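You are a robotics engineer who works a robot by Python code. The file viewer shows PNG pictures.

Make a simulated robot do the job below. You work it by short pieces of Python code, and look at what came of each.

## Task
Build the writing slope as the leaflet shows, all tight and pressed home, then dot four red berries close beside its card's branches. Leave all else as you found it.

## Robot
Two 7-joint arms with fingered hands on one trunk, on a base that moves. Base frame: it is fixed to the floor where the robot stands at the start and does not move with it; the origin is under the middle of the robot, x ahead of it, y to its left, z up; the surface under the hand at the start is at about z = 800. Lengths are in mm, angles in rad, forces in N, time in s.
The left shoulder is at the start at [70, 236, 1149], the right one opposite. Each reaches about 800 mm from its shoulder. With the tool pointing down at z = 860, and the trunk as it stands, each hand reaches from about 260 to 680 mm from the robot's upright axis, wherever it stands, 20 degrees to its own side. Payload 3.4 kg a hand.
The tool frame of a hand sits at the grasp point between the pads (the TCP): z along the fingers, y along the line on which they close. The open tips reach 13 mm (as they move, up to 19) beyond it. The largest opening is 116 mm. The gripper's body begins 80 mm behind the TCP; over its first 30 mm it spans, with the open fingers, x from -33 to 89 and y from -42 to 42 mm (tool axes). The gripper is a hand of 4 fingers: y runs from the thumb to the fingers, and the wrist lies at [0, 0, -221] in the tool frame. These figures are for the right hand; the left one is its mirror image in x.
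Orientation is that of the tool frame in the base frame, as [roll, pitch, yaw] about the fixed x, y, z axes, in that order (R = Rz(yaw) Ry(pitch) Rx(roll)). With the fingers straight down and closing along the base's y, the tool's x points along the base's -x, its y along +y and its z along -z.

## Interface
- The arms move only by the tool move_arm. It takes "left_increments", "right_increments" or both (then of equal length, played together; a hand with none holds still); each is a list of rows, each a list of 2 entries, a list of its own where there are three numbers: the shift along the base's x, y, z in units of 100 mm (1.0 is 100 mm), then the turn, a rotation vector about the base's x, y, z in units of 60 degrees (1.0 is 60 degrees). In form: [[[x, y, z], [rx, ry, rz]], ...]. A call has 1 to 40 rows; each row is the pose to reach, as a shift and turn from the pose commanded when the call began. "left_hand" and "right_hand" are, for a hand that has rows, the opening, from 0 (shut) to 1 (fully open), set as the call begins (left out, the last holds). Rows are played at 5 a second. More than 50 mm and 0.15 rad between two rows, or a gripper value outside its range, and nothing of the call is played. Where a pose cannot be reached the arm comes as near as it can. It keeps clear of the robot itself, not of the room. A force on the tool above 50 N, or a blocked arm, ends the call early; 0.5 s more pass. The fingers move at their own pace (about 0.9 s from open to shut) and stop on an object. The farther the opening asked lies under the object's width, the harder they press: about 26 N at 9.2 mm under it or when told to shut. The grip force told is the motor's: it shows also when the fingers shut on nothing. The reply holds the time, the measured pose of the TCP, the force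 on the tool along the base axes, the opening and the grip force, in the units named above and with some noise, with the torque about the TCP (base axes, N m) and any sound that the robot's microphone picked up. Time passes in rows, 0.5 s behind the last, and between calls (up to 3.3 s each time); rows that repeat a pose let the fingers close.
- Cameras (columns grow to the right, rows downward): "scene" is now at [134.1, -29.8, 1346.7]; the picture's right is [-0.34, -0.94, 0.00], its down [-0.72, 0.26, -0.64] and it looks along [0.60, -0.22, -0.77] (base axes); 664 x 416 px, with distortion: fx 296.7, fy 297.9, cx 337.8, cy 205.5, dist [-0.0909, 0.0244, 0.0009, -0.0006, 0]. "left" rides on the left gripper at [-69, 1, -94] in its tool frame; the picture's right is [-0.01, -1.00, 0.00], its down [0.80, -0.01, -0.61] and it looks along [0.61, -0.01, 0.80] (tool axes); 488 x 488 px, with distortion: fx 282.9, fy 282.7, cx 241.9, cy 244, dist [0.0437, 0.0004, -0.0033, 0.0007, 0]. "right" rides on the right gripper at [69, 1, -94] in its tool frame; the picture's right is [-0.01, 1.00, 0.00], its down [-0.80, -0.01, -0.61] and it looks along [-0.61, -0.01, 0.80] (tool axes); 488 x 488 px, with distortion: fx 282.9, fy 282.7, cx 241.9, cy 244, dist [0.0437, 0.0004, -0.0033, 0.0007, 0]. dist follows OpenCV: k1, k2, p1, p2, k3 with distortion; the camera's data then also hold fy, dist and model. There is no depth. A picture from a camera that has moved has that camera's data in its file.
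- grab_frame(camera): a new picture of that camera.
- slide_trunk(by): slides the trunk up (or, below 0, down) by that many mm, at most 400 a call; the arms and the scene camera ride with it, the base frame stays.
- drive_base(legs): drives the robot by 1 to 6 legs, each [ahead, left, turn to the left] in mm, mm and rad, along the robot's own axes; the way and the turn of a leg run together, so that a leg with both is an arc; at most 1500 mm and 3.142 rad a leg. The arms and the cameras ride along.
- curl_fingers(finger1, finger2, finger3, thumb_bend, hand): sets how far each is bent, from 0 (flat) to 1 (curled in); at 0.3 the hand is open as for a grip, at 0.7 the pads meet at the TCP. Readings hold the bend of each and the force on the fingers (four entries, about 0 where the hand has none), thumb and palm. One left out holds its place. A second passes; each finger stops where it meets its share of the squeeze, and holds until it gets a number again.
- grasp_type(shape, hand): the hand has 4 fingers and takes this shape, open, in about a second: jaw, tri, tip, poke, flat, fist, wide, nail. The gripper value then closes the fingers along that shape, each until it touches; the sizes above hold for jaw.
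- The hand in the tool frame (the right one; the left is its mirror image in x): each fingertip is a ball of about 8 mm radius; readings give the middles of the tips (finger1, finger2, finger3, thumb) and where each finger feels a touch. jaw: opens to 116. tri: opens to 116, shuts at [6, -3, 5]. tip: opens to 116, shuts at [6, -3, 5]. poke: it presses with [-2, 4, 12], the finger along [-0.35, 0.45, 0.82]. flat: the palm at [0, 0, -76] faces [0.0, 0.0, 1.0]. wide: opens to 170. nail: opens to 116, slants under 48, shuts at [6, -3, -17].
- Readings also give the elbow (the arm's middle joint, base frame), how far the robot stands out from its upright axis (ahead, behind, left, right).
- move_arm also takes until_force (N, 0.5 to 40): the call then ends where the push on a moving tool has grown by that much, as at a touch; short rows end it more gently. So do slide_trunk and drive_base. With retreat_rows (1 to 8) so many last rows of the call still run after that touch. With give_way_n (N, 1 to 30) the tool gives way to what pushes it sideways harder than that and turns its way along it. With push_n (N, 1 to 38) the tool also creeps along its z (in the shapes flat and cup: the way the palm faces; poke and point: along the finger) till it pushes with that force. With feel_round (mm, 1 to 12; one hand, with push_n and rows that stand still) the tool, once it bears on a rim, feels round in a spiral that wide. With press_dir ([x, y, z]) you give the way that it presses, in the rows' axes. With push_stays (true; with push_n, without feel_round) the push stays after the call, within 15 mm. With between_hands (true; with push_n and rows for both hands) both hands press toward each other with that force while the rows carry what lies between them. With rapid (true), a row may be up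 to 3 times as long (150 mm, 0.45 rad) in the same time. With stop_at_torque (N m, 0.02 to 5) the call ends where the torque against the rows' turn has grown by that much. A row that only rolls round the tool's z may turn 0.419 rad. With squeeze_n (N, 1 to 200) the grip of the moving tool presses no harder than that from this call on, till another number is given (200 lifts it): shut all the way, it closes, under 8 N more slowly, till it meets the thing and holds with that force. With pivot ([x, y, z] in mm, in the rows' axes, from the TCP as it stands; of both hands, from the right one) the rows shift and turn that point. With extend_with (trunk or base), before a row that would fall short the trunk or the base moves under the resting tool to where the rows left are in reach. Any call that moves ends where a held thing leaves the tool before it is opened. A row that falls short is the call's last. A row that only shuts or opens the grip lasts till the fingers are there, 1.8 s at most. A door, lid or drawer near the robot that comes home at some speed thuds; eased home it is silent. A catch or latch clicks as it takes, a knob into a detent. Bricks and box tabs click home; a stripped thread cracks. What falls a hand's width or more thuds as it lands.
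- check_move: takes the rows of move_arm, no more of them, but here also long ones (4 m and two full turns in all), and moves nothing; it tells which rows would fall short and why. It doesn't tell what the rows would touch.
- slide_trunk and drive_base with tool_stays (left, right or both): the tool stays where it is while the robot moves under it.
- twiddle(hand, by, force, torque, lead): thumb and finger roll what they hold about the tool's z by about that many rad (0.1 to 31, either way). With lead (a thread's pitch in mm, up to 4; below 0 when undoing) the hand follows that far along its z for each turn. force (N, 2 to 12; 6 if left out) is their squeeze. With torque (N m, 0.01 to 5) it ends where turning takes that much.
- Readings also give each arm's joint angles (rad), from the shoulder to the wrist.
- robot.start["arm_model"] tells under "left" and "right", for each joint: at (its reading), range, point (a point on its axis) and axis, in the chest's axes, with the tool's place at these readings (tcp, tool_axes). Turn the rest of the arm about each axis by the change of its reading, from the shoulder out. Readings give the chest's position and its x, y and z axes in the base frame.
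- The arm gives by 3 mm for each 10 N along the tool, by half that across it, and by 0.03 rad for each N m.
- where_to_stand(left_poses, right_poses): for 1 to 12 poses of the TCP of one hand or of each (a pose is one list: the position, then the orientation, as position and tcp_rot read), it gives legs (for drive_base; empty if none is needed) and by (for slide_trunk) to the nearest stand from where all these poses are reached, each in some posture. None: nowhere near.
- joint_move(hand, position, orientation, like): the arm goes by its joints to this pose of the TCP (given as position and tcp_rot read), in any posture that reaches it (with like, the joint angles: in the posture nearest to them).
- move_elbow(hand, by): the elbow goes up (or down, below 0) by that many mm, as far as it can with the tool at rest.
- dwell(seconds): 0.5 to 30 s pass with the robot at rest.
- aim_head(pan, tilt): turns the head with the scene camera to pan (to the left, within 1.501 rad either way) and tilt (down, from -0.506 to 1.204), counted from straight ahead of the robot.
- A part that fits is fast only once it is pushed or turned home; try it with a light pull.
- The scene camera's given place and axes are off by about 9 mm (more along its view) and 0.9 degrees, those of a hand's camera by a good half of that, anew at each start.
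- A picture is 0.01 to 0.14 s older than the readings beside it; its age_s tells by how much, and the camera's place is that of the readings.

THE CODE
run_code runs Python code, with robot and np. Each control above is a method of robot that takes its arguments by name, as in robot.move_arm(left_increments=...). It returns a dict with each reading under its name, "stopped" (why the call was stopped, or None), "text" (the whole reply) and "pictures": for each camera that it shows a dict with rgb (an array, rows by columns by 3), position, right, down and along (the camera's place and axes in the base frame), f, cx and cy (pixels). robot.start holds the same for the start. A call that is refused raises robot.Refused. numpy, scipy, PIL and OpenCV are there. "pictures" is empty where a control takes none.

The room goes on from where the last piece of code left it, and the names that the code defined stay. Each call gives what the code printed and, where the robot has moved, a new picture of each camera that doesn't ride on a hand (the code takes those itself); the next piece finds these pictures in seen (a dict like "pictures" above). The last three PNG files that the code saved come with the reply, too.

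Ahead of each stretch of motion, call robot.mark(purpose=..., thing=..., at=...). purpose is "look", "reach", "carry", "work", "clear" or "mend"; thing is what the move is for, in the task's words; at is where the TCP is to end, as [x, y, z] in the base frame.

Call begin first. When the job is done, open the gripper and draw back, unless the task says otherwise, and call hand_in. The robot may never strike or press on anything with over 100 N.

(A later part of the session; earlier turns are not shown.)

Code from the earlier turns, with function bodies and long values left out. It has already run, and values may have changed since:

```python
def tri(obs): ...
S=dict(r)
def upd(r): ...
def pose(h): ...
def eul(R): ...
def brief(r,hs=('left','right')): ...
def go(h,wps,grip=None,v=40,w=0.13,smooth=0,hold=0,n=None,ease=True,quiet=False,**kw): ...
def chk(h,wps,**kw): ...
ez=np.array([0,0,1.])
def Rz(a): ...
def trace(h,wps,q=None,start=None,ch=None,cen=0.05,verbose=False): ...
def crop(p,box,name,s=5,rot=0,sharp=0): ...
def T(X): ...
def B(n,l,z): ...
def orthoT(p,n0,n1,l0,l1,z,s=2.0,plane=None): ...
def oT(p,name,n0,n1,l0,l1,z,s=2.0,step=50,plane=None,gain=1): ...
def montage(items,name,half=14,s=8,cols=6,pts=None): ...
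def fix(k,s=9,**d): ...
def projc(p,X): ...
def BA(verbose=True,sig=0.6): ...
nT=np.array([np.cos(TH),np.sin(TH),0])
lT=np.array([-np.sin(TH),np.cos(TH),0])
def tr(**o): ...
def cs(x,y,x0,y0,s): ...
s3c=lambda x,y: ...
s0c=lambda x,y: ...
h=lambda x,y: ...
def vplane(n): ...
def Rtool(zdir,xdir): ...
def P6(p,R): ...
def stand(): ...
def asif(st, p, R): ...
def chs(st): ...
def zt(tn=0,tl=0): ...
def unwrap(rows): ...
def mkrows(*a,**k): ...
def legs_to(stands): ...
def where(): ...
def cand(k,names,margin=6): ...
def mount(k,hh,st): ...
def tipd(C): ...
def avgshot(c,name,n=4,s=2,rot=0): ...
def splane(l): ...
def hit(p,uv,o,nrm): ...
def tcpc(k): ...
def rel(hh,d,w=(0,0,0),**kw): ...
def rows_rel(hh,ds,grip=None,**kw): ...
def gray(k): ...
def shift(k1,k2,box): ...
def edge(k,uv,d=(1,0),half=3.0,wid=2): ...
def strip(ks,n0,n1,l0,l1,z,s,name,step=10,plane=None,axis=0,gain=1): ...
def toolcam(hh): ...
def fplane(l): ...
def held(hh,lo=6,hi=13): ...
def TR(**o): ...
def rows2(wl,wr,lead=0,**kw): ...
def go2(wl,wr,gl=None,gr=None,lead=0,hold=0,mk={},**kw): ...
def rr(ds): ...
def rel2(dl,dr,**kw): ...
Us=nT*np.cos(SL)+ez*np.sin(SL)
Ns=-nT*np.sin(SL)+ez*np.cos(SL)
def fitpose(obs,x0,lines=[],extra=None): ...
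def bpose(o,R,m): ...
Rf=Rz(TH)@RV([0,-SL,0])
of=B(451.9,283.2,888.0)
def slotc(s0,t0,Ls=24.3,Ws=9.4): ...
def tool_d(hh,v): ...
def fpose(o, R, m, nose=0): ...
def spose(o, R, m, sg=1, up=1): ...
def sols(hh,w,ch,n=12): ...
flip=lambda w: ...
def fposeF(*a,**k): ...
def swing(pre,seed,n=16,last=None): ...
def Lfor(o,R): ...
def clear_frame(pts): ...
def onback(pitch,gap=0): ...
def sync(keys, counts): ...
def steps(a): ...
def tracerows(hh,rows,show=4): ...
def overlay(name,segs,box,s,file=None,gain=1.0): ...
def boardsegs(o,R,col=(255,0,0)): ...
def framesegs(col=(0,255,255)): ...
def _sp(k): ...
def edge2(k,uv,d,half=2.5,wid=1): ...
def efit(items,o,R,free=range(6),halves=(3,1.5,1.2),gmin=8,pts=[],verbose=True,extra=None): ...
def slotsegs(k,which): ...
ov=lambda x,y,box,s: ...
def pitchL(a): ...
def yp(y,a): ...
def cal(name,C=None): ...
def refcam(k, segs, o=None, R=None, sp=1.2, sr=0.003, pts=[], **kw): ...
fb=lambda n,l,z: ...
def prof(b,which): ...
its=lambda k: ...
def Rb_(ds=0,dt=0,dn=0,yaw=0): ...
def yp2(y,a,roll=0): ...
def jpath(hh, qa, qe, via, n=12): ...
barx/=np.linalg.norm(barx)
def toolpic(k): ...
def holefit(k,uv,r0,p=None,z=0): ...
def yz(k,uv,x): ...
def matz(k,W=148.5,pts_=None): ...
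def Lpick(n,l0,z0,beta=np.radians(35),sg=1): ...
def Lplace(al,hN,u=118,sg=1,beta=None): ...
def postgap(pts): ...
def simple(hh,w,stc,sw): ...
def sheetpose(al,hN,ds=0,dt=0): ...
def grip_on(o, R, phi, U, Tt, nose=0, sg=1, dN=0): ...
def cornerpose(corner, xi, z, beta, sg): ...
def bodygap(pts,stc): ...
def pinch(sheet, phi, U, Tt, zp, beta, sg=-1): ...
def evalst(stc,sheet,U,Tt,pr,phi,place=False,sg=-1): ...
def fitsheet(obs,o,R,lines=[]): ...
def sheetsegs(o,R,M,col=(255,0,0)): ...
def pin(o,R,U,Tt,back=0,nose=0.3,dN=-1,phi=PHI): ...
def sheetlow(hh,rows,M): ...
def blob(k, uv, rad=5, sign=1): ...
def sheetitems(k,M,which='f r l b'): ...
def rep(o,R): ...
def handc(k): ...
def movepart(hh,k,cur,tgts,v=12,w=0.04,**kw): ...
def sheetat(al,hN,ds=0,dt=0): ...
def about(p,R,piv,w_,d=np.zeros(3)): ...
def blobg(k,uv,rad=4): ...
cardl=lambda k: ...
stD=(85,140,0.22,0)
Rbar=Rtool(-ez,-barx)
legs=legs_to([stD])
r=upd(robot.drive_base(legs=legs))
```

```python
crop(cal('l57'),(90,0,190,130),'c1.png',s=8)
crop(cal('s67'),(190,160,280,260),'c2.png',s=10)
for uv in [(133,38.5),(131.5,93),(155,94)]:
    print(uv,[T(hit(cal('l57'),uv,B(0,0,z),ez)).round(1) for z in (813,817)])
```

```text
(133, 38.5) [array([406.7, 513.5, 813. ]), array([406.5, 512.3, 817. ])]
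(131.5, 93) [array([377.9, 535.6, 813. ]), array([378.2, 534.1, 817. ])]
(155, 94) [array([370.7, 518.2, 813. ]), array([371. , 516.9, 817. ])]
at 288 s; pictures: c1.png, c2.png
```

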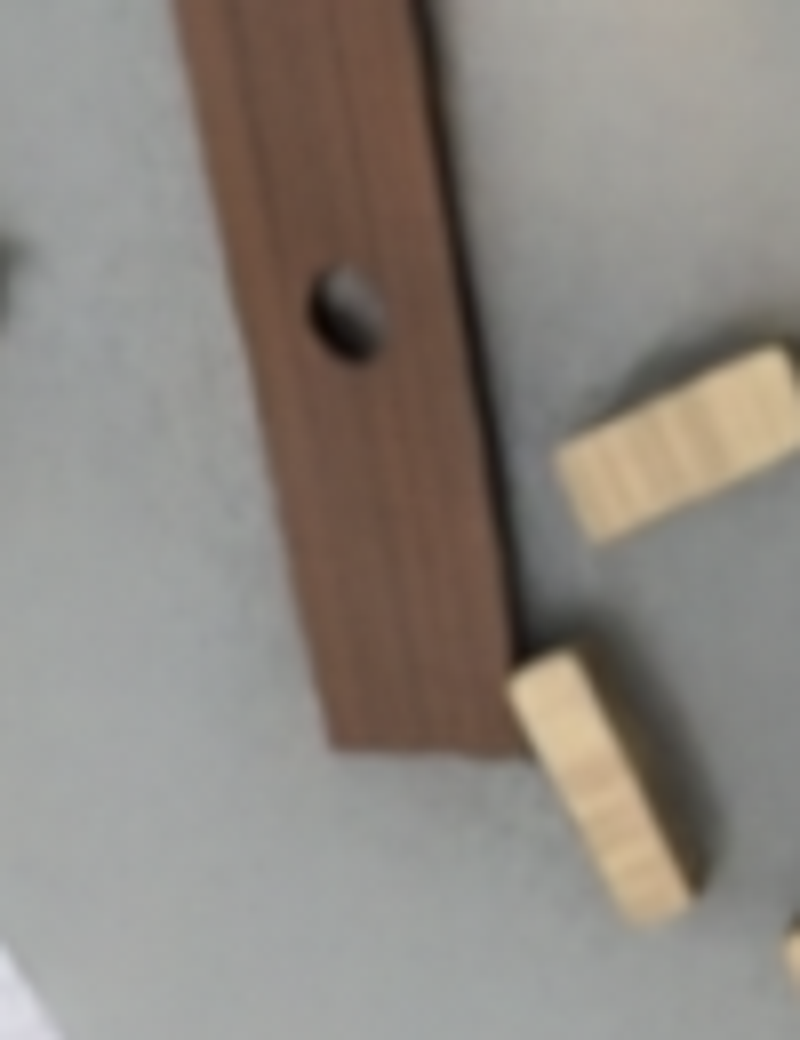

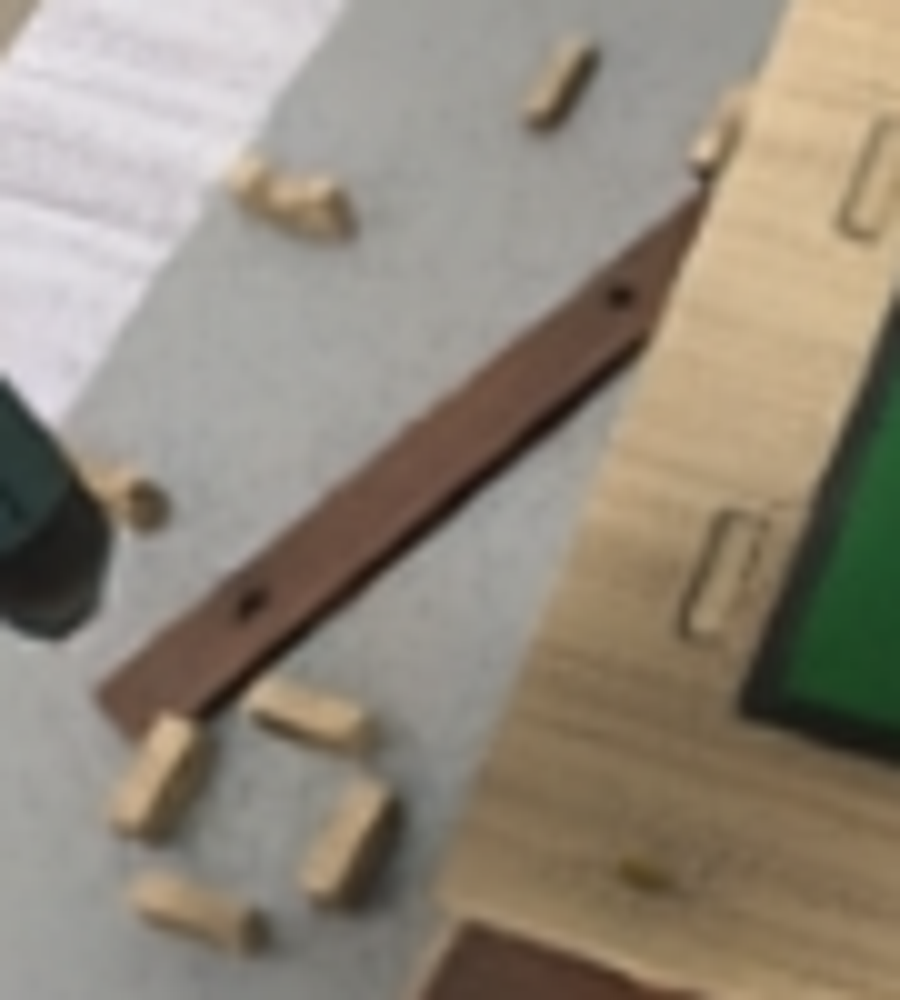

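```python
pb=B(452.5,493,862)
wps=[(pb,Rbar)]
print(chk('left',wps))
r=go('left',wps,grip=0.36)
brief(r,('left',))
k=avgshot('left','l58',n=4)
```

```text
6 rows: every row is in reach
left fingertips at the last pose, as now bent (base frame): [[353.0, 595.0, 858.0], [315.0, 602.0, 858.0], [310.0, 571.0, 858.0], [346.0, 564.0, 858.0]]
{'stopped': None, 'text': 'every row is in reach\nleft fingertips at the last pose, as now bent (base frame): [[353.0, 595.0, 858.0], [315.0, 602.0, 858.0], [310.0, 571.0, 858.0], [346.0, 564.0, 858.0]]', 'every row is in reach': '', 'left fingertips at the last pose, as now bent (base frame)': [[353.0, 595.0, 858.0], [315.0, 602.0, 858.0], [310.0, 571.0, 858.0], [346.0, 564.0, 858.0]], 'pictures': {}}
left p [332.9, 581.6, 861.2] rot [-3.14, 0.0, 2.965] F [0.5, 0.0, -0.1] M [0.04, 0.0, 0.01] open 42.2 grip 0.0 
   ff [0.0, 0.0, 0.0, 0.0, 0.1, 0.0] q [1.206, 1.094, -1.342, 1.944, -1.759, 1.538, -1.367] elb [38.8, 666.5, 1097.5]
  > left joints allow a turn about the tool's z of: [1.571, -4.363]
left p [332.9, 581.6, 861.2] rot [-3.14, 0.0, 2.965] F [0.5, 0.0, -0.1] M [0.04, 0.0, 0.01] open 42.2 grip 0.0 
   ff [0.0, 0.0, 0.0, 0.0, 0.1, 0.0] q [1.206, 1.094, -1.342, 1.944, -1.759, 1.538, -1.367] elb [38.8, 666.5, 1097.5]
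  > left joints allow a turn about the tool's z of: [1.571, -4.363]
at 290 s; pictures: scene, l58.png
```

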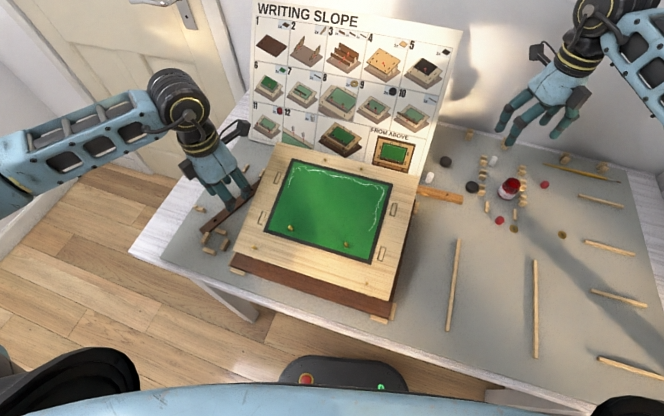

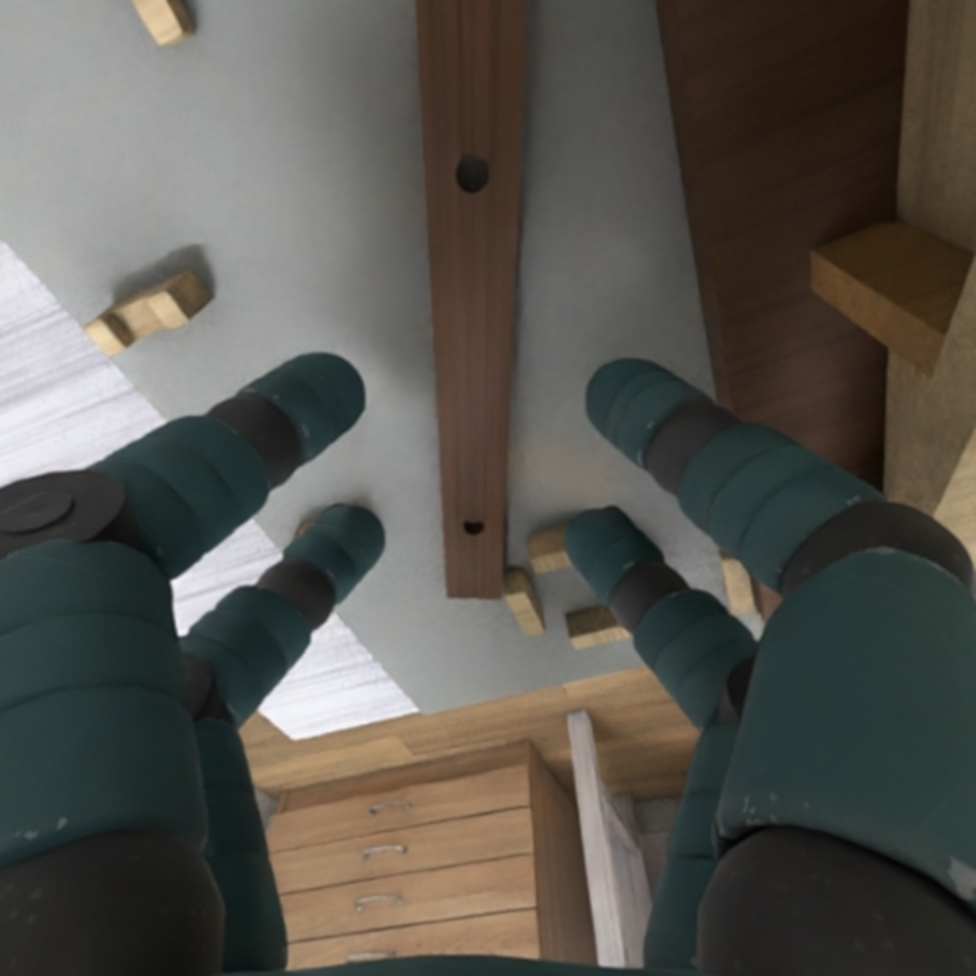

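```python
pc=cal('l58')
u1=blob('l58',(236.3,86.5),rad=9,sign=-1); u2=blob('l58',(236.7,263.3),rad=6,sign=-1)
print(u1,u2)
for z in (813,815,817,819):
    a=T(hit(pc,(236.0,86.4),B(0,0,z),ez)); b=T(hit(pc,(236.5,263.0),B(0,0,z),ez))
    e=[T(hit(pc,uv,B(0,0,z),ez)) for uv in [(211,86),(261,86),(223,298),(251,298)]]
    print(z,a.round(1),b.round(1),np.linalg.norm(a-b).round(1),((a+b)/2).round(1),np.linalg.norm(e[0]-e[1]).round(1),np.linalg.norm(e[2]-e[3]).round(1),np.linalg.norm((e[2]+e[3])/2-b).round(1))
print(tri([(cal('l57'),(133,38.8)),(pc,(236.5,263.0))]))
crop(pc,(200,60,280,120),'c1.png',s=10); crop(pc,(200,240,280,310),'c2.png',s=10)
print(S['left_fingertips'], T(pose('left')[0]))
```

```text
[235.421  88.034] [236.326 263.372]
813 [498.9 473.7 813. ] [405.9 512.4 813. ] 100.7 [452.4 493.  813. ] 21.2 20.3 34.1
815 [499.1 473.5 815. ] [407.5 511.6 815. ] 99.2 [453.3 492.6 815. ] 20.9 20.0 33.6
817 [499.4 473.4 817. ] [409.2 510.9 817. ] 97.8 [454.3 492.1 817. ] 20.6 19.7 33.1
819 [499.7 473.2 819. ] [410.8 510.2 819. ] 96.3 [455.3 491.7 819. ] 20.3 19.4 32.6
(array([281.231, 590.753, 813.857]), [0.6, 0.6])
[[-19.4, 29.1, 4.4], [19.4, 27.4, 4.9], [19.6, -28.5, 5.5], [-18.2, -29.0, 3.6]] [454.76  492.214 861.2  ]
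at 290 s; pictures: c1.png, c2.png
```

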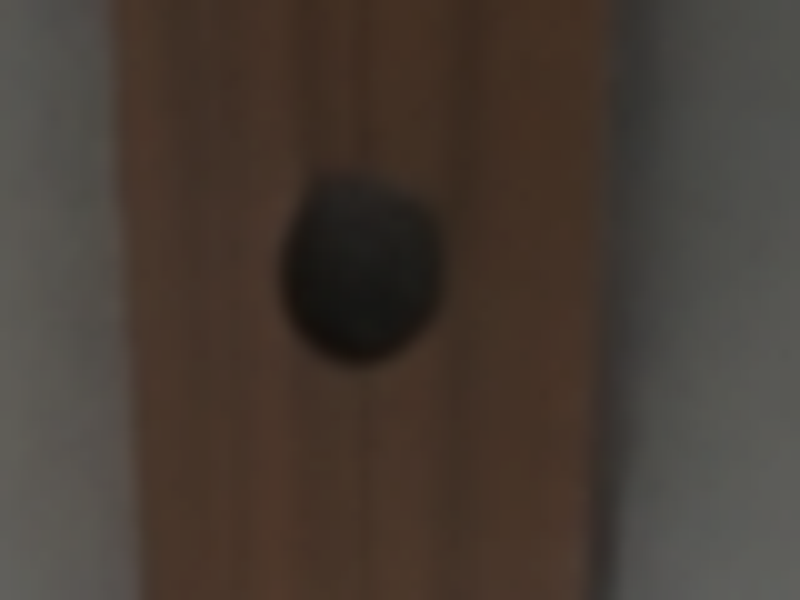

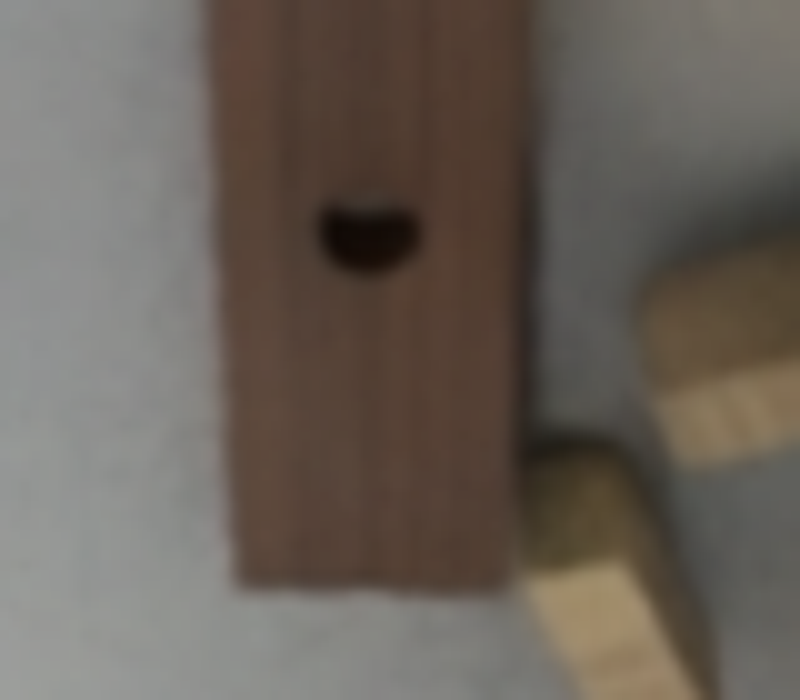

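```python
robot.mark(purpose="reach",thing="washer",at=[float(v) for v in B(578.7,-77.2,812)])
r=upd(robot.grasp_type(shape='nail',hand='right'))
print(r['text'])
k=avgshot('right','r52',n=2)
```

```text
time: 291.1
left_position: [333.0, 581.8, 860.9]
left_tcp_rot: [-3.14, 0.002, 2.965]
left_wrist_force: [0.1, 0.5, 0.4]
left_moment: [0.02, 0.0, -0.01]
left_opening: 42.2
left_grip_force: 0.1
left_shape: jaw
left_bend: [0.56, 0.56, 0.56, 0.55]
left_finger forces: [0.0, 0.0, 0.1, 0.0, 0.0, 0.0]
left_fingertips: [[-19.4, 29.1, 4.4], [19.4, 27.4, 4.9], [19.6, -28.5, 5.5], [-18.2, -29.0, 3.6]]
left_joint angles: [1.206, 1.094, -1.342, 1.946, -1.761, 1.536, -1.367]
left_elbow: [38.8, 666.5, 1097.5]
right_position: [704.9, 122.0, 951.6]
right_tcp_rot: [3.141, 0.0, 0.754]
right_wrist_force: [-0.5, 0.1, -0.2]
right_moment: [0.02, -0.01, -0.01]
right_opening: 116.1
right_grip_force: 0.0
right_shape: nail
right_bend: [0.3, 0.3, 0.3, 0.25]
right_finger forces: [0.1, 0.0, 0.1, 0.1, 0.1, 0.1]
right_fingertips: [[19.1, 66.0, 4.6], [-19.0, 66.3, 4.6], [-18.5, -65.4, 4.5], [19.0, -66.1, 5.4]]
right_joint angles: [1.367, 0.757, -1.133, 1.215, -1.819, 1.791, -1.473]
right_elbow: [483.7, -85.1, 1116.4]
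trunk travel left (down, up): [-653.0, 287.0]
robot x, y, heading: [46.5, 155.1, 0.455]
stands out: [668.0, 263.0, 535.0, 476.0]
chest position: [55.4, 156.4, 1145.6]
chest axes: [[0.8987, 0.4386, -0.003], [-0.4386, 0.8987, 0.0], [0.0027, 0.0014, 1.0]]
head pan, tilt: [0.099, 1.0]
at 291 s; pictures: scene, r52.png
```

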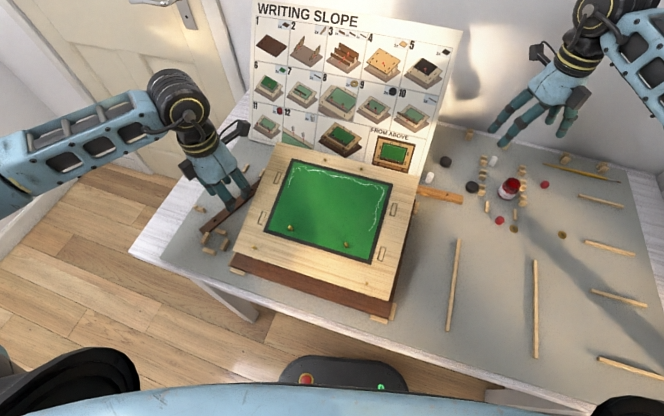

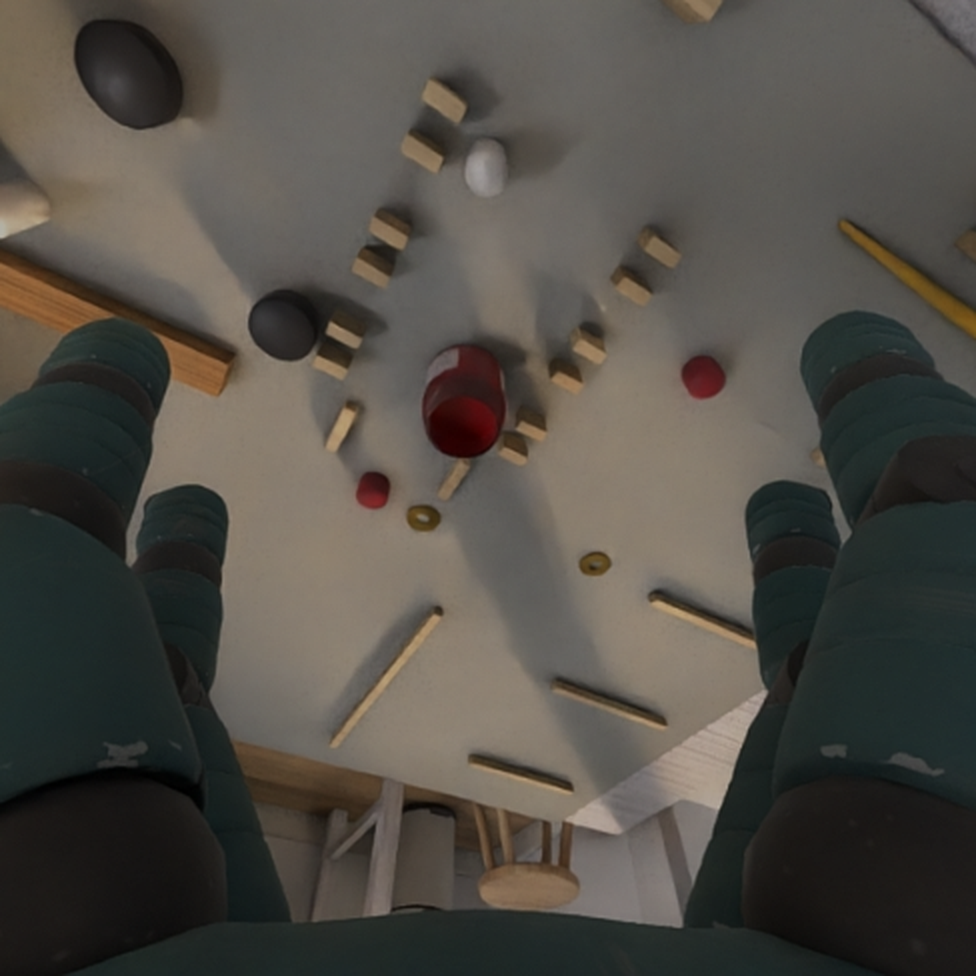

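```python
def Ryaw(a):  # vertical tool, x at angle a (deg) from table n
    a=np.radians(a); return Rtool(-ez,np.cos(a)*nT+np.sin(a)*lT)
robot.mark(purpose="reach",thing="clamp bar",at=[float(v) for v in B(452.5,493,812)])
wl=[(B(454,500,900),Rbar)]
wr=[(B(590,-77,905),Ryaw(38))]
print(chk('right',wr)['text'][:200])
r=go2(wl,wr,gr=0.25)
print(S['right_fingertips'],S['right_bend'],S['right_opening'])
k=avgshot('right','r53',n=3)
```

```text
5 rows: every row is in reach
right fingertips at the last pose, as now bent (base frame): [[655.0, 31.0, 899.0], [631.0, 1.0, 899.0], [529.0, 85.0, 899.0], [553.0, 114.0, 899.0]]
every row is in reach
right fingertips at the last pose, as now bent (base frame): [[655.0, 31.0, 899.0], [631.0, 1.0, 899.0], [529.0, 85.0, 899.0], [553.0, 114.0, 899.0]]
left p [328.2, 590.7, 900.1] rot [-3.14, 0.002, 2.965] F [-0.2, 0.0, 0.7] M [-0.03, -0.04, 0.0] open 42.2 grip 0.0 
   ff [0.1, 0.0, 0.0, 0.0, 0.0, 0.0] q [1.265, 1.124, -1.288, 1.962, -1.689, 1.623, -1.384] elb [31.8, 670.9, 1110.3]
right p [593.0, 57.6, 903.6] rot [3.141, -0.003, 0.888] F [0.4, -0.4, -0.4] M [0.03, -0.03, -0.01] open 32.4 grip 5.8 
   ff [0.0, 0.1, 0.0, 0.0, 0.0, 0.0] q [1.108, 1.216, -1.1, 1.904, -1.712, 1.648, -1.361] elb [426.0, -202.1, 1104.2]
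  > left joints allow a turn about the tool's z of: [1.571, -4.363]
  > right joints allow a turn about the tool's z of: [4.363, -1.571]
stand [ 80.1 140.7] 0.229 chest z 1145.6
left T [452.2 502.1 900.1] elbow [ 181.  647. 1110.]
right T [590.8 -76.7 903.6] elbow [ 370. -292. 1104.]
[[19.2, 23.2, -17.7], [-18.7, 24.3, -16.9], [-18.1, -24.2, -16.8], [18.7, -23.2, -18.0]] [0.62, 0.62, 0.62, 0.48] 32.4
at 293 s; pictures: scene, r53.png
```

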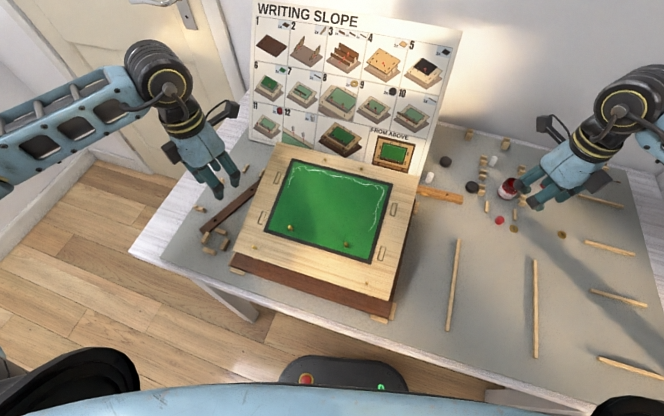

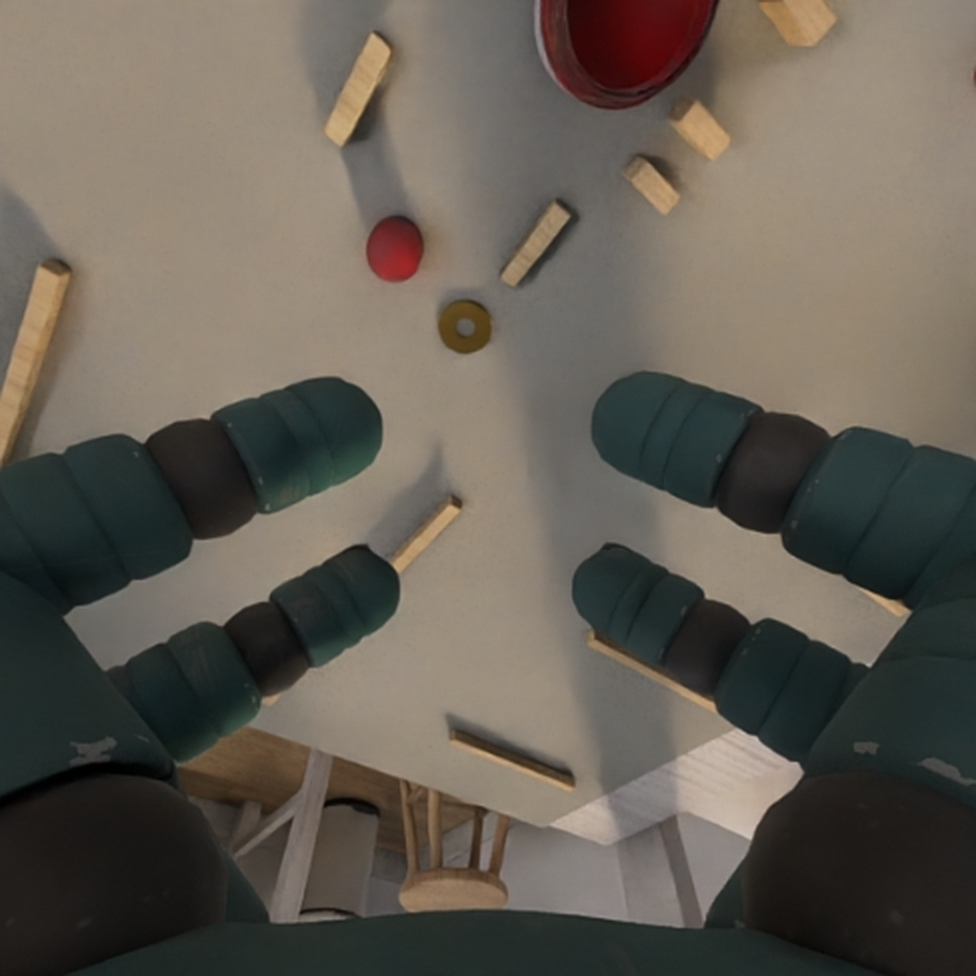

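```python
r=upd(robot.grasp_type(shape='nail',hand='left'))
r=go('left',[(B(452.5,498,880),Rbar)],grip=0.27,v=10,hold=1,quiet=True)
print(S['left_fingertips'],S['left_opening'])
r=go('left',[(B(452.8,493,850),Rbar),(B(452.8,493,818),Rbar)],v=25,quiet=True)
brief(r,('left',)); print(S['left_fingertips'],T(pose('left')[0]))
k=avgshot('left','l59',n=3)
```

```text
[[-18.5, 25.2, -16.9], [18.6, 24.3, -16.5], [19.1, -24.9, -16.6], [-18.9, -24.8, -17.2]] 35.4
left p [331.4, 583.2, 817.6] rot [3.141, 0.004, 2.965] F [-0.4, 0.4, 0.4] M [0.01, 0.0, -0.04] open 31.2 grip 0.0 
   ff [0.0, 0.0, 0.0, 0.1, 0.0, 0.0] q [1.166, 1.082, -1.422, 1.904, -1.822, 1.429, -1.374] elb [34.9, 665.0, 1090.8]
  > left joints allow a turn about the tool's z of: [1.571, -4.363]
[[-18.3, 24.0, -17.6], [19.0, 23.7, -16.9], [19.0, -23.1, -18.3], [-18.9, -23.4, -17.3]] [453.657 494.109 817.6  ]
at 297 s; pictures: scene, l59.png
```

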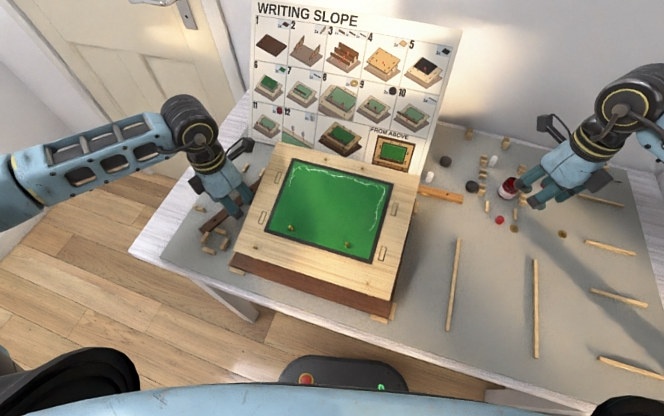

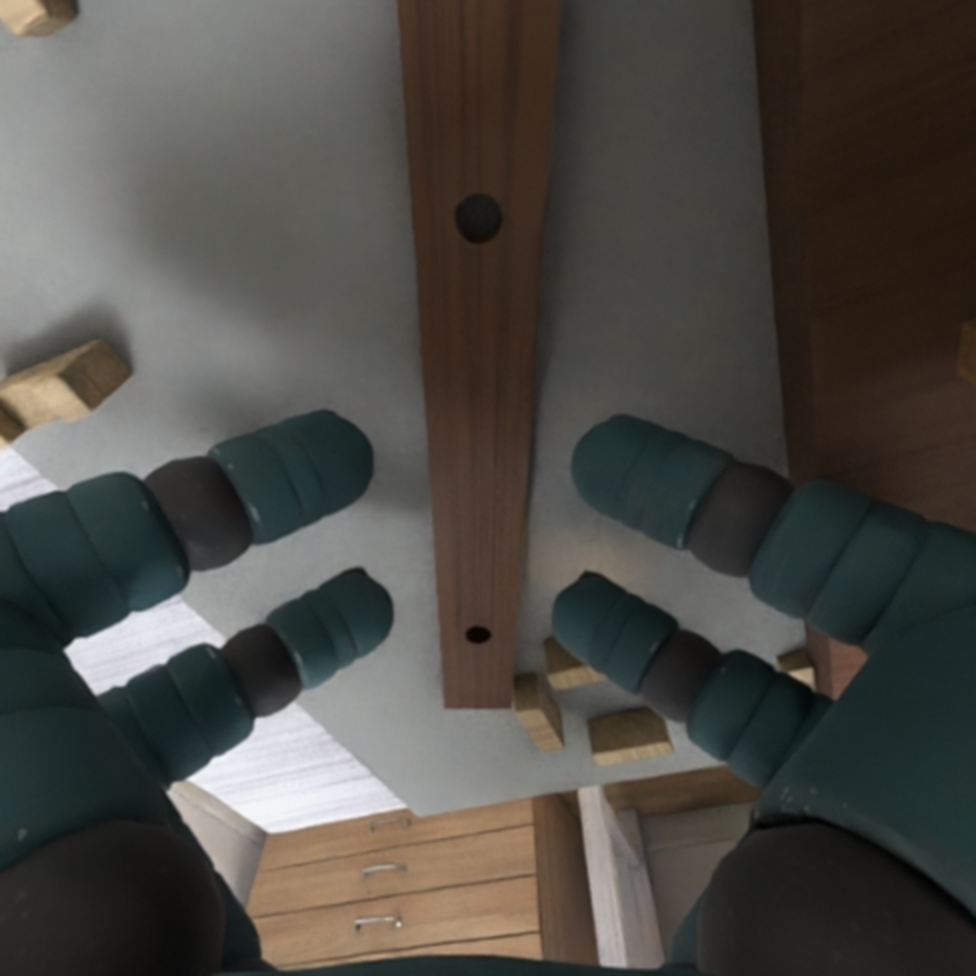

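```python
p8=cal('l58'); p9=cal('l59')
crop(p9,(280,130,488,400),'c1.png',s=4)
print('rail',T(tri([(p8,(405.5,126)),(p9,(482,162))])[0]),T(tri([(p8,(405.5,145)),(p9,(480,189))])[0]))
for z in (809,815,821):
    print(z,[T(hit(p9,uv,B(0,0,z),ez)).round(1) for uv in [(377,10),(385,150),(395,240)]],[T(hit(p8,uv,B(0,0,z),ez)).round(1) for uv in [(329,10),(343,100),(357,190)]])
# finger joint (grey) centre on the plane x=-19 of the tool
tp=toolpic('l59')
for uv in [(371,260),(312,232),(420,285)]:
    print(uv,hit(tp,uv,np.array([-19.,0,0]),np.array([1.,0,0])).round(1))
a=T(hit(p9,(239,109),B(0,0,814.3),ez)); b=T(hit(p9,(239,317.2),B(0,0,814.3),ez)); print(a,b,(a+b)/2,np.linalg.norm(a-b))
```

```text
rail [458.038 410.952 820.016] [451.197 412.778 823.704]
809 [array([506.5, 432.9, 809. ]), array([467.9, 433.6, 809. ]), array([426., 433., 809.])] [array([507.7, 432.1, 809. ]), array([475.1, 431.8, 809. ]), array([427.4, 431.9, 809. ])]
815 [array([507.3, 434.9, 815. ]), array([471.1, 435.5, 815. ]), array([431.8, 435. , 815. ])] [array([508.1, 433.4, 815. ]), array([477. , 433.1, 815. ]), array([431.3, 433.2, 815. ])]
821 [array([508.1, 436.9, 821. ]), array([474.2, 437.5, 821. ]), array([437.5, 437. , 821. ])] [array([508.6, 434.7, 821. ]), array([478.9, 434.4, 821. ]), array([435.2, 434.5, 821. ])]
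(371, 260) [-19.  -37.4 -30.5]
(312, 232) [-19.  -23.6 -17.4]
(420, 285) [-19.  -46.2 -39.8]
[500.097 474.225 814.3  ] [408.508 512.226 814.3  ] [454.303 493.226 814.3  ] 99.15863805072155
at 297 s; pictures: c1.png
```

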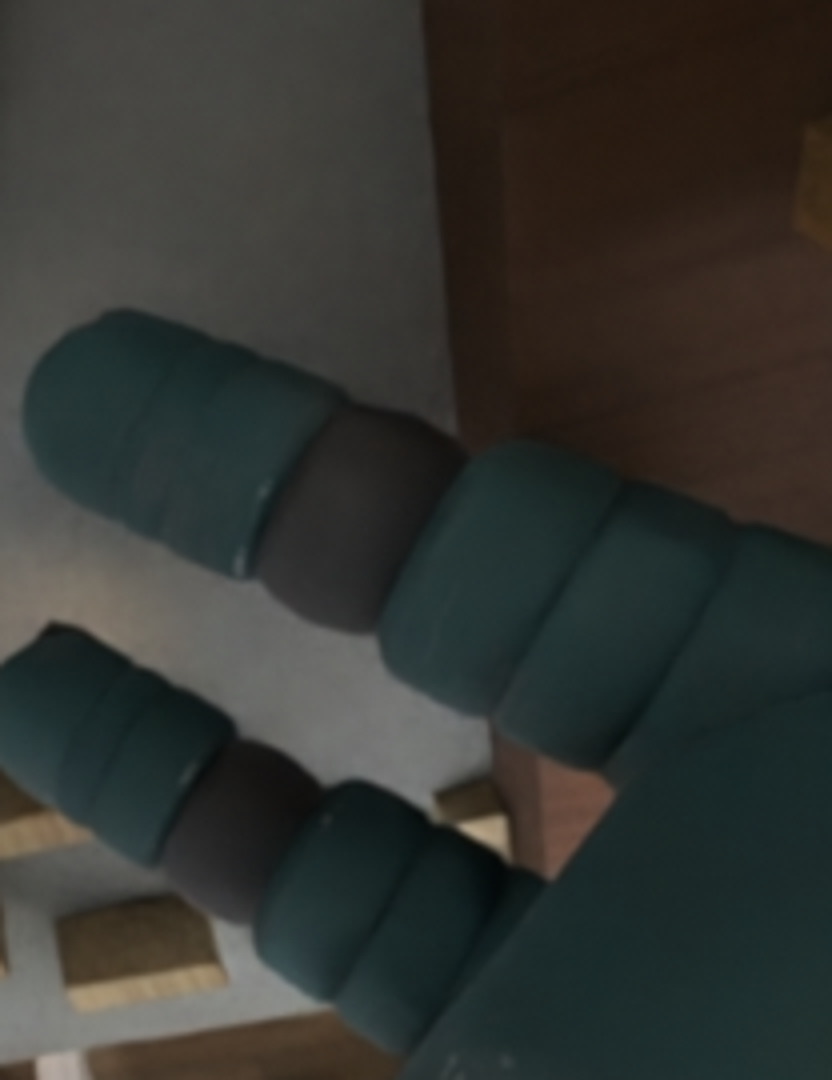

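```python
r=rows_rel('left',[(0,0,-8),(0,0,-13),(0,0,-16),(0,0,-19),(0,0,-22)],until_force=2.5)
print(T(pose('left')[0]),r['stopped'])
```

```text
STOPPED: stopped in row 5 (left hand): the force on the tool changed by as much as was asked; the commanded pose now lies on the row's line, as far along as the tool got
left p [332.8, 582.5, 800.6] rot [3.139, 0.004, 2.965] F [0.4, 0.0, -0.6] M [0.02, -0.04, -0.02] open 32.2 grip 0.2 
   ff [0.0, 0.0, 0.0, 0.1, 0.0, 0.1] q [1.138, 1.07, -1.436, 1.885, -1.85, 1.396, -1.374] elb [40.1, 663.3, 1081.2]
  > left joints allow a turn about the tool's z of: [1.571, -4.363]
  > stopped in row 5 (left hand): the force on the tool changed by as much as was asked; the commanded pose now lies on the row's line, as far along as the tool got
   T [454.9 493.1 800.6] F(T) [ 0.4 -0.1 -0.6] M(T) [ 0.01 -0.04 -0.02]
[454.864 493.113 800.6  ] stopped in row 5 (left hand): the force on the tool changed by as much as was asked; the commanded pose now lies on the row's line, as far along as the tool got
at 298 s; pictures: scene
```

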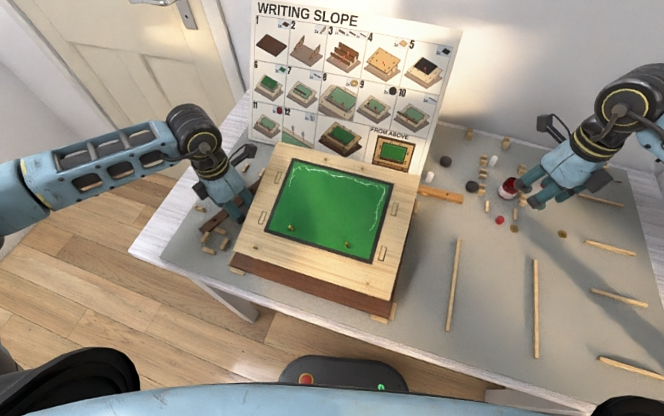

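```python
r=rows_rel('left',[(0,0,0)]*3,push_n=3)
r=rows_rel('left',[(0,0,0)]*5,grip=0.0,push_n=3,squeeze_n=6)
print(S['left_fingertips'])
k=avgshot('left','l60',n=2)
```

```text
left p [332.8, 582.3, 800.1] rot [3.136, 0.005, 2.966] F [-0.4, 1.7, 3.5] M [0.04, 0.02, -0.01] open 31.7 grip 0.0 
   ff [1.1, 1.8, 0.2, 0.1, 0.4, 0.1] q [1.136, 1.068, -1.436, 1.885, -1.854, 1.395, -1.374] elb [41.0, 664.0, 1082.6]
  > left_mean force: [-0.35, 0.87, 2.61]
  > left_touch: [[-16.9, 23.4, -8.0], [20.2, 23.6, -7.8], -, [-14.4, -22.2, -7.5]]
  > right_mean force: [-0.14, 0.13, 0.0]
  > left joints allow a turn about the tool's z of: [1.571, -4.363]
   T [454.8 492.9 800.1] F(T) [-0.   1.7  3.5] M(T) [ 0.04  0.01 -0.01]
left p [332.9, 582.0, 801.1] rot [3.138, 0.005, 2.966] F [0.1, 1.4, 7.0] M [0.01, -0.02, -0.02] open 14.7 grip 5.1 
   ff [2.8, 2.6, 1.9, 0.0, 2.4, 0.1] q [1.138, 1.068, -1.436, 1.885, -1.852, 1.395, -1.375] elb [39.7, 662.2, 1083.9]
  > left_mean force: [0.04, 0.67, 3.58]
  > left_touch: [[-19.2, 10.9, -12.9], [18.5, 9.9, -13.3], [18.4, -10.1, -13.3], [-17.5, -9.6, -12.7]]
  > right_mean force: [-0.05, -0.05, -0.03]
  > left joints allow a turn about the tool's z of: [1.571, -4.363]
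   T [454.8 492.6 801.1] F(T) [0.4 1.3 7. ] M(T) [ 0.01 -0.02 -0.02]
[[-18.8, 13.6, -18.8], [19.2, 14.5, -19.2], [19.4, -13.8, -19.3], [-19.5, -13.2, -18.8]]
at 301 s; pictures: scene, l60.png
```

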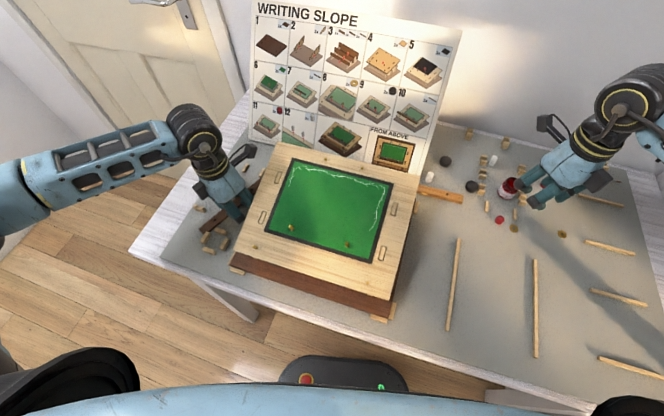

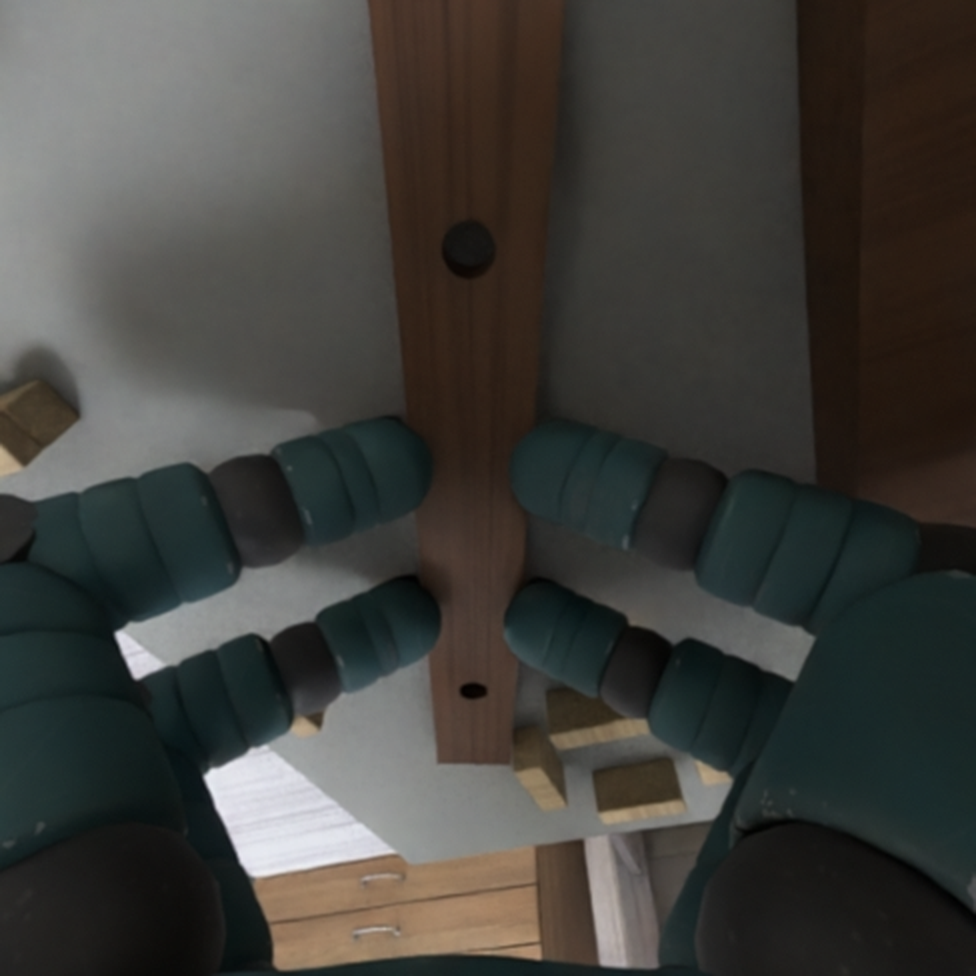

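```python
r=rows_rel('left',[(0,0,0)]*4,grip=0.0,push_n=2,squeeze_n=10)
print(S['left_fingertips'])
```

```text
left p [332.0, 582.5, 802.1] rot [3.138, 0.005, 2.966] F [1.0, -1.2, 3.6] M [-0.03, 0.03, 0.03] open 12.0 grip 9.9 
   ff [6.8, 6.3, 6.8, 0.0, 7.1, 0.0] q [1.14, 1.07, -1.435, 1.887, -1.848, 1.398, -1.375] elb [41.3, 664.4, 1084.2]
  > left_mean force: [0.6, -0.11, 4.14]
  > left_touch: [[-19.7, 11.5, -9.9], [17.4, 10.1, -11.6], [19.9, -10.0, -11.1], [-18.0, -9.4, -10.8]]
  > right_mean force: [-0.04, 0.15, 0.11]
  > left joints allow a turn about the tool's z of: [1.571, -4.363]
   T [454.1 493.3 802.1] F(T) [ 0.7 -1.4  3.6] M(T) [-0.02  0.04  0.03]
[[-18.8, 13.3, -18.9], [19.7, 13.6, -19.1], [18.4, -13.3, -18.8], [-19.5, -13.2, -18.8]]
at 303 s; pictures: scene
```

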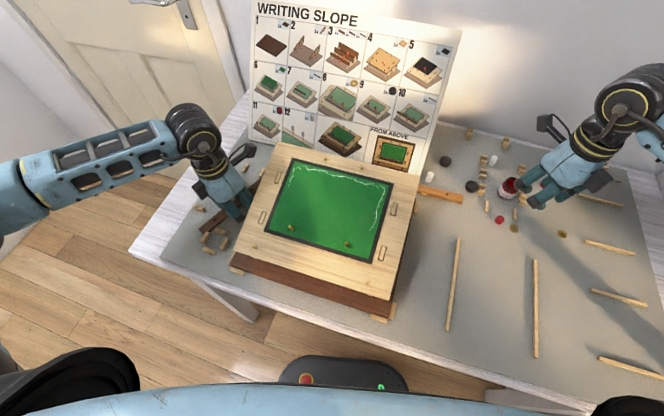

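```python
robot.mark(purpose="carry",thing="clamp bar",at=[float(v) for v in of+Rf@np.array([-44,0,-5])])
r=rows_rel('left',[(0,0,6),(0,0,14),(0,0,22),(0,0,32),(0,2,46),(0,4,60)])
print(S['left_fingertips'])
k=avgshot('left','l61',n=3)
```

```text
left p [329.2, 586.7, 862.7] rot [3.138, 0.005, 2.966] F [0.5, -0.3, -0.7] M [0.02, 0.01, 0.0] open 12.0 grip 9.9 
   ff [7.0, 5.5, 6.2, 0.0, 6.7, 0.0] q [1.227, 1.11, -1.36, 1.948, -1.754, 1.527, -1.377] elb [34.0, 666.4, 1104.0]
  > left_touch: [[-19.2, 10.5, -9.9], [18.2, 10.2, -10.5], [18.3, -10.2, -9.9], [-19.6, -10.3, -10.6]]
  > left joints allow a turn about the tool's z of: [1.571, -4.363]
   T [452.3 498.  862.7] F(T) [ 0.4 -0.4 -0.7] M(T) [0.02 0.01 0.  ]
[[-18.9, 13.3, -17.9], [19.7, 13.6, -19.1], [18.4, -13.3, -18.8], [-19.0, -12.4, -18.3]]
at 304 s; pictures: scene, l61.png
```

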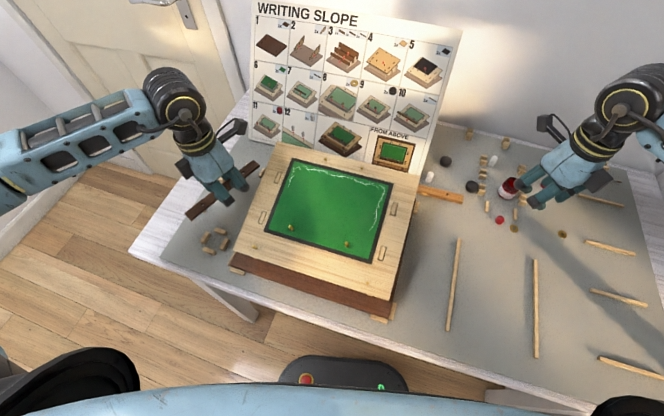

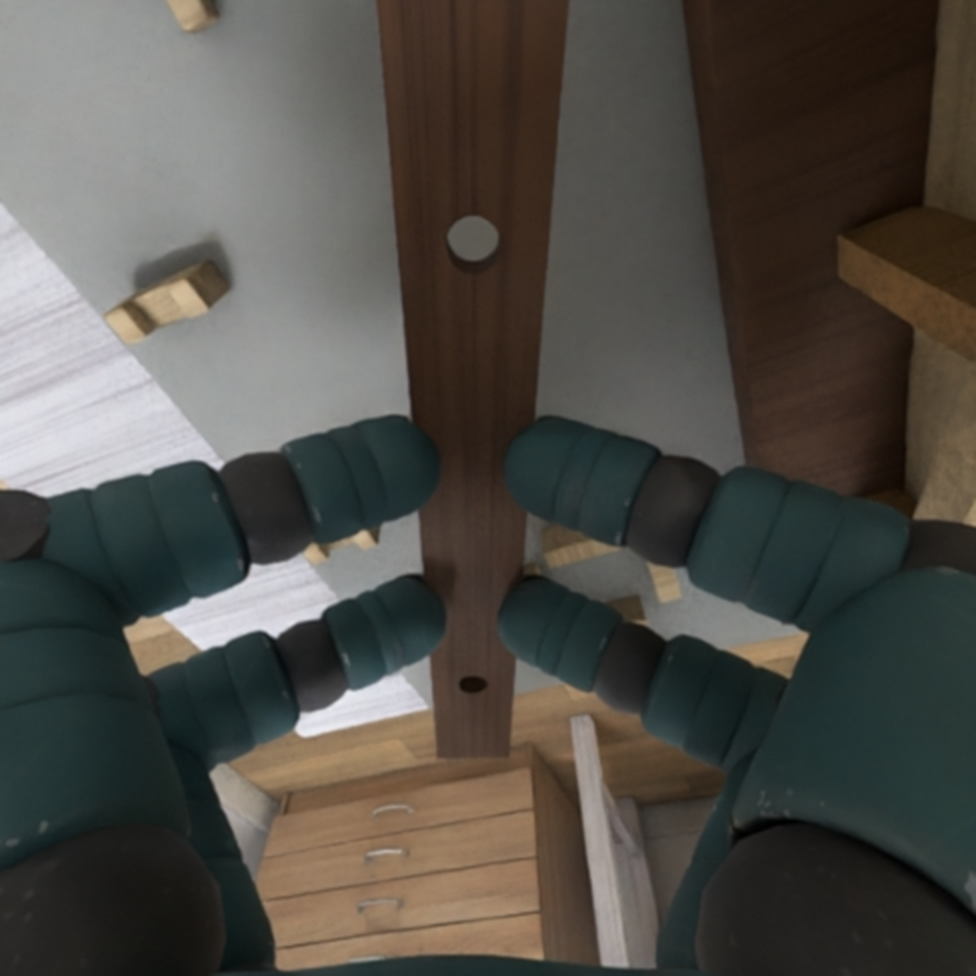

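```python
tp=toolpic('l61')
crop(cal('l61'),(210,95,265,150),'c1.png',s=14); crop(cal('l61'),(210,320,265,390),'c2.png',s=14)
for z in (-13,-12,-11,-10):
    a=hit(tp,(236.3,121.6),np.array([0,0,z*1.]),ez); b=hit(tp,(236.2,341.9),np.array([0,0,z*1.]),ez)
    w=[hit(tp,uv,np.array([0,0,z*1.]),ez) for uv in [(197.3,121),(275.3,121),(218.5,378),(255,378)]]
    print(z,a.round(1),b.round(1),np.linalg.norm(a-b).round(1),np.round([w[0][1],w[1][1],w[2][1],w[3][1],w[2][0]],1))
print(Rf.round(3), T(of), Ns, Us)
```

```text
-13 [-50.3   0.4 -13. ] [ 49.    0.2 -13. ] 99.3 [ 10.4  -9.6   9.8 -10.2  83.4]
-12 [-50.1   0.4 -12. ] [ 50.5   0.2 -12. ] 100.6 [ 10.6  -9.7   9.9 -10.3  85.4]
-11 [-49.8   0.5 -11. ] [ 52.1   0.2 -11. ] 101.9 [ 10.7  -9.8  10.1 -10.4  87.4]
-10 [-49.5   0.5 -10. ] [ 53.6   0.2 -10. ] 103.2 [ 10.9  -9.9  10.2 -10.6  89.4]
[[ 0.941 -0.224 -0.252]
 [ 0.216  0.975 -0.058]
 [ 0.259  0.     0.966]] [451.9 283.2 888. ] [-0.252 -0.058  0.966] [0.941 0.216 0.259]
at 304 s; pictures: c1.png, c2.png
```

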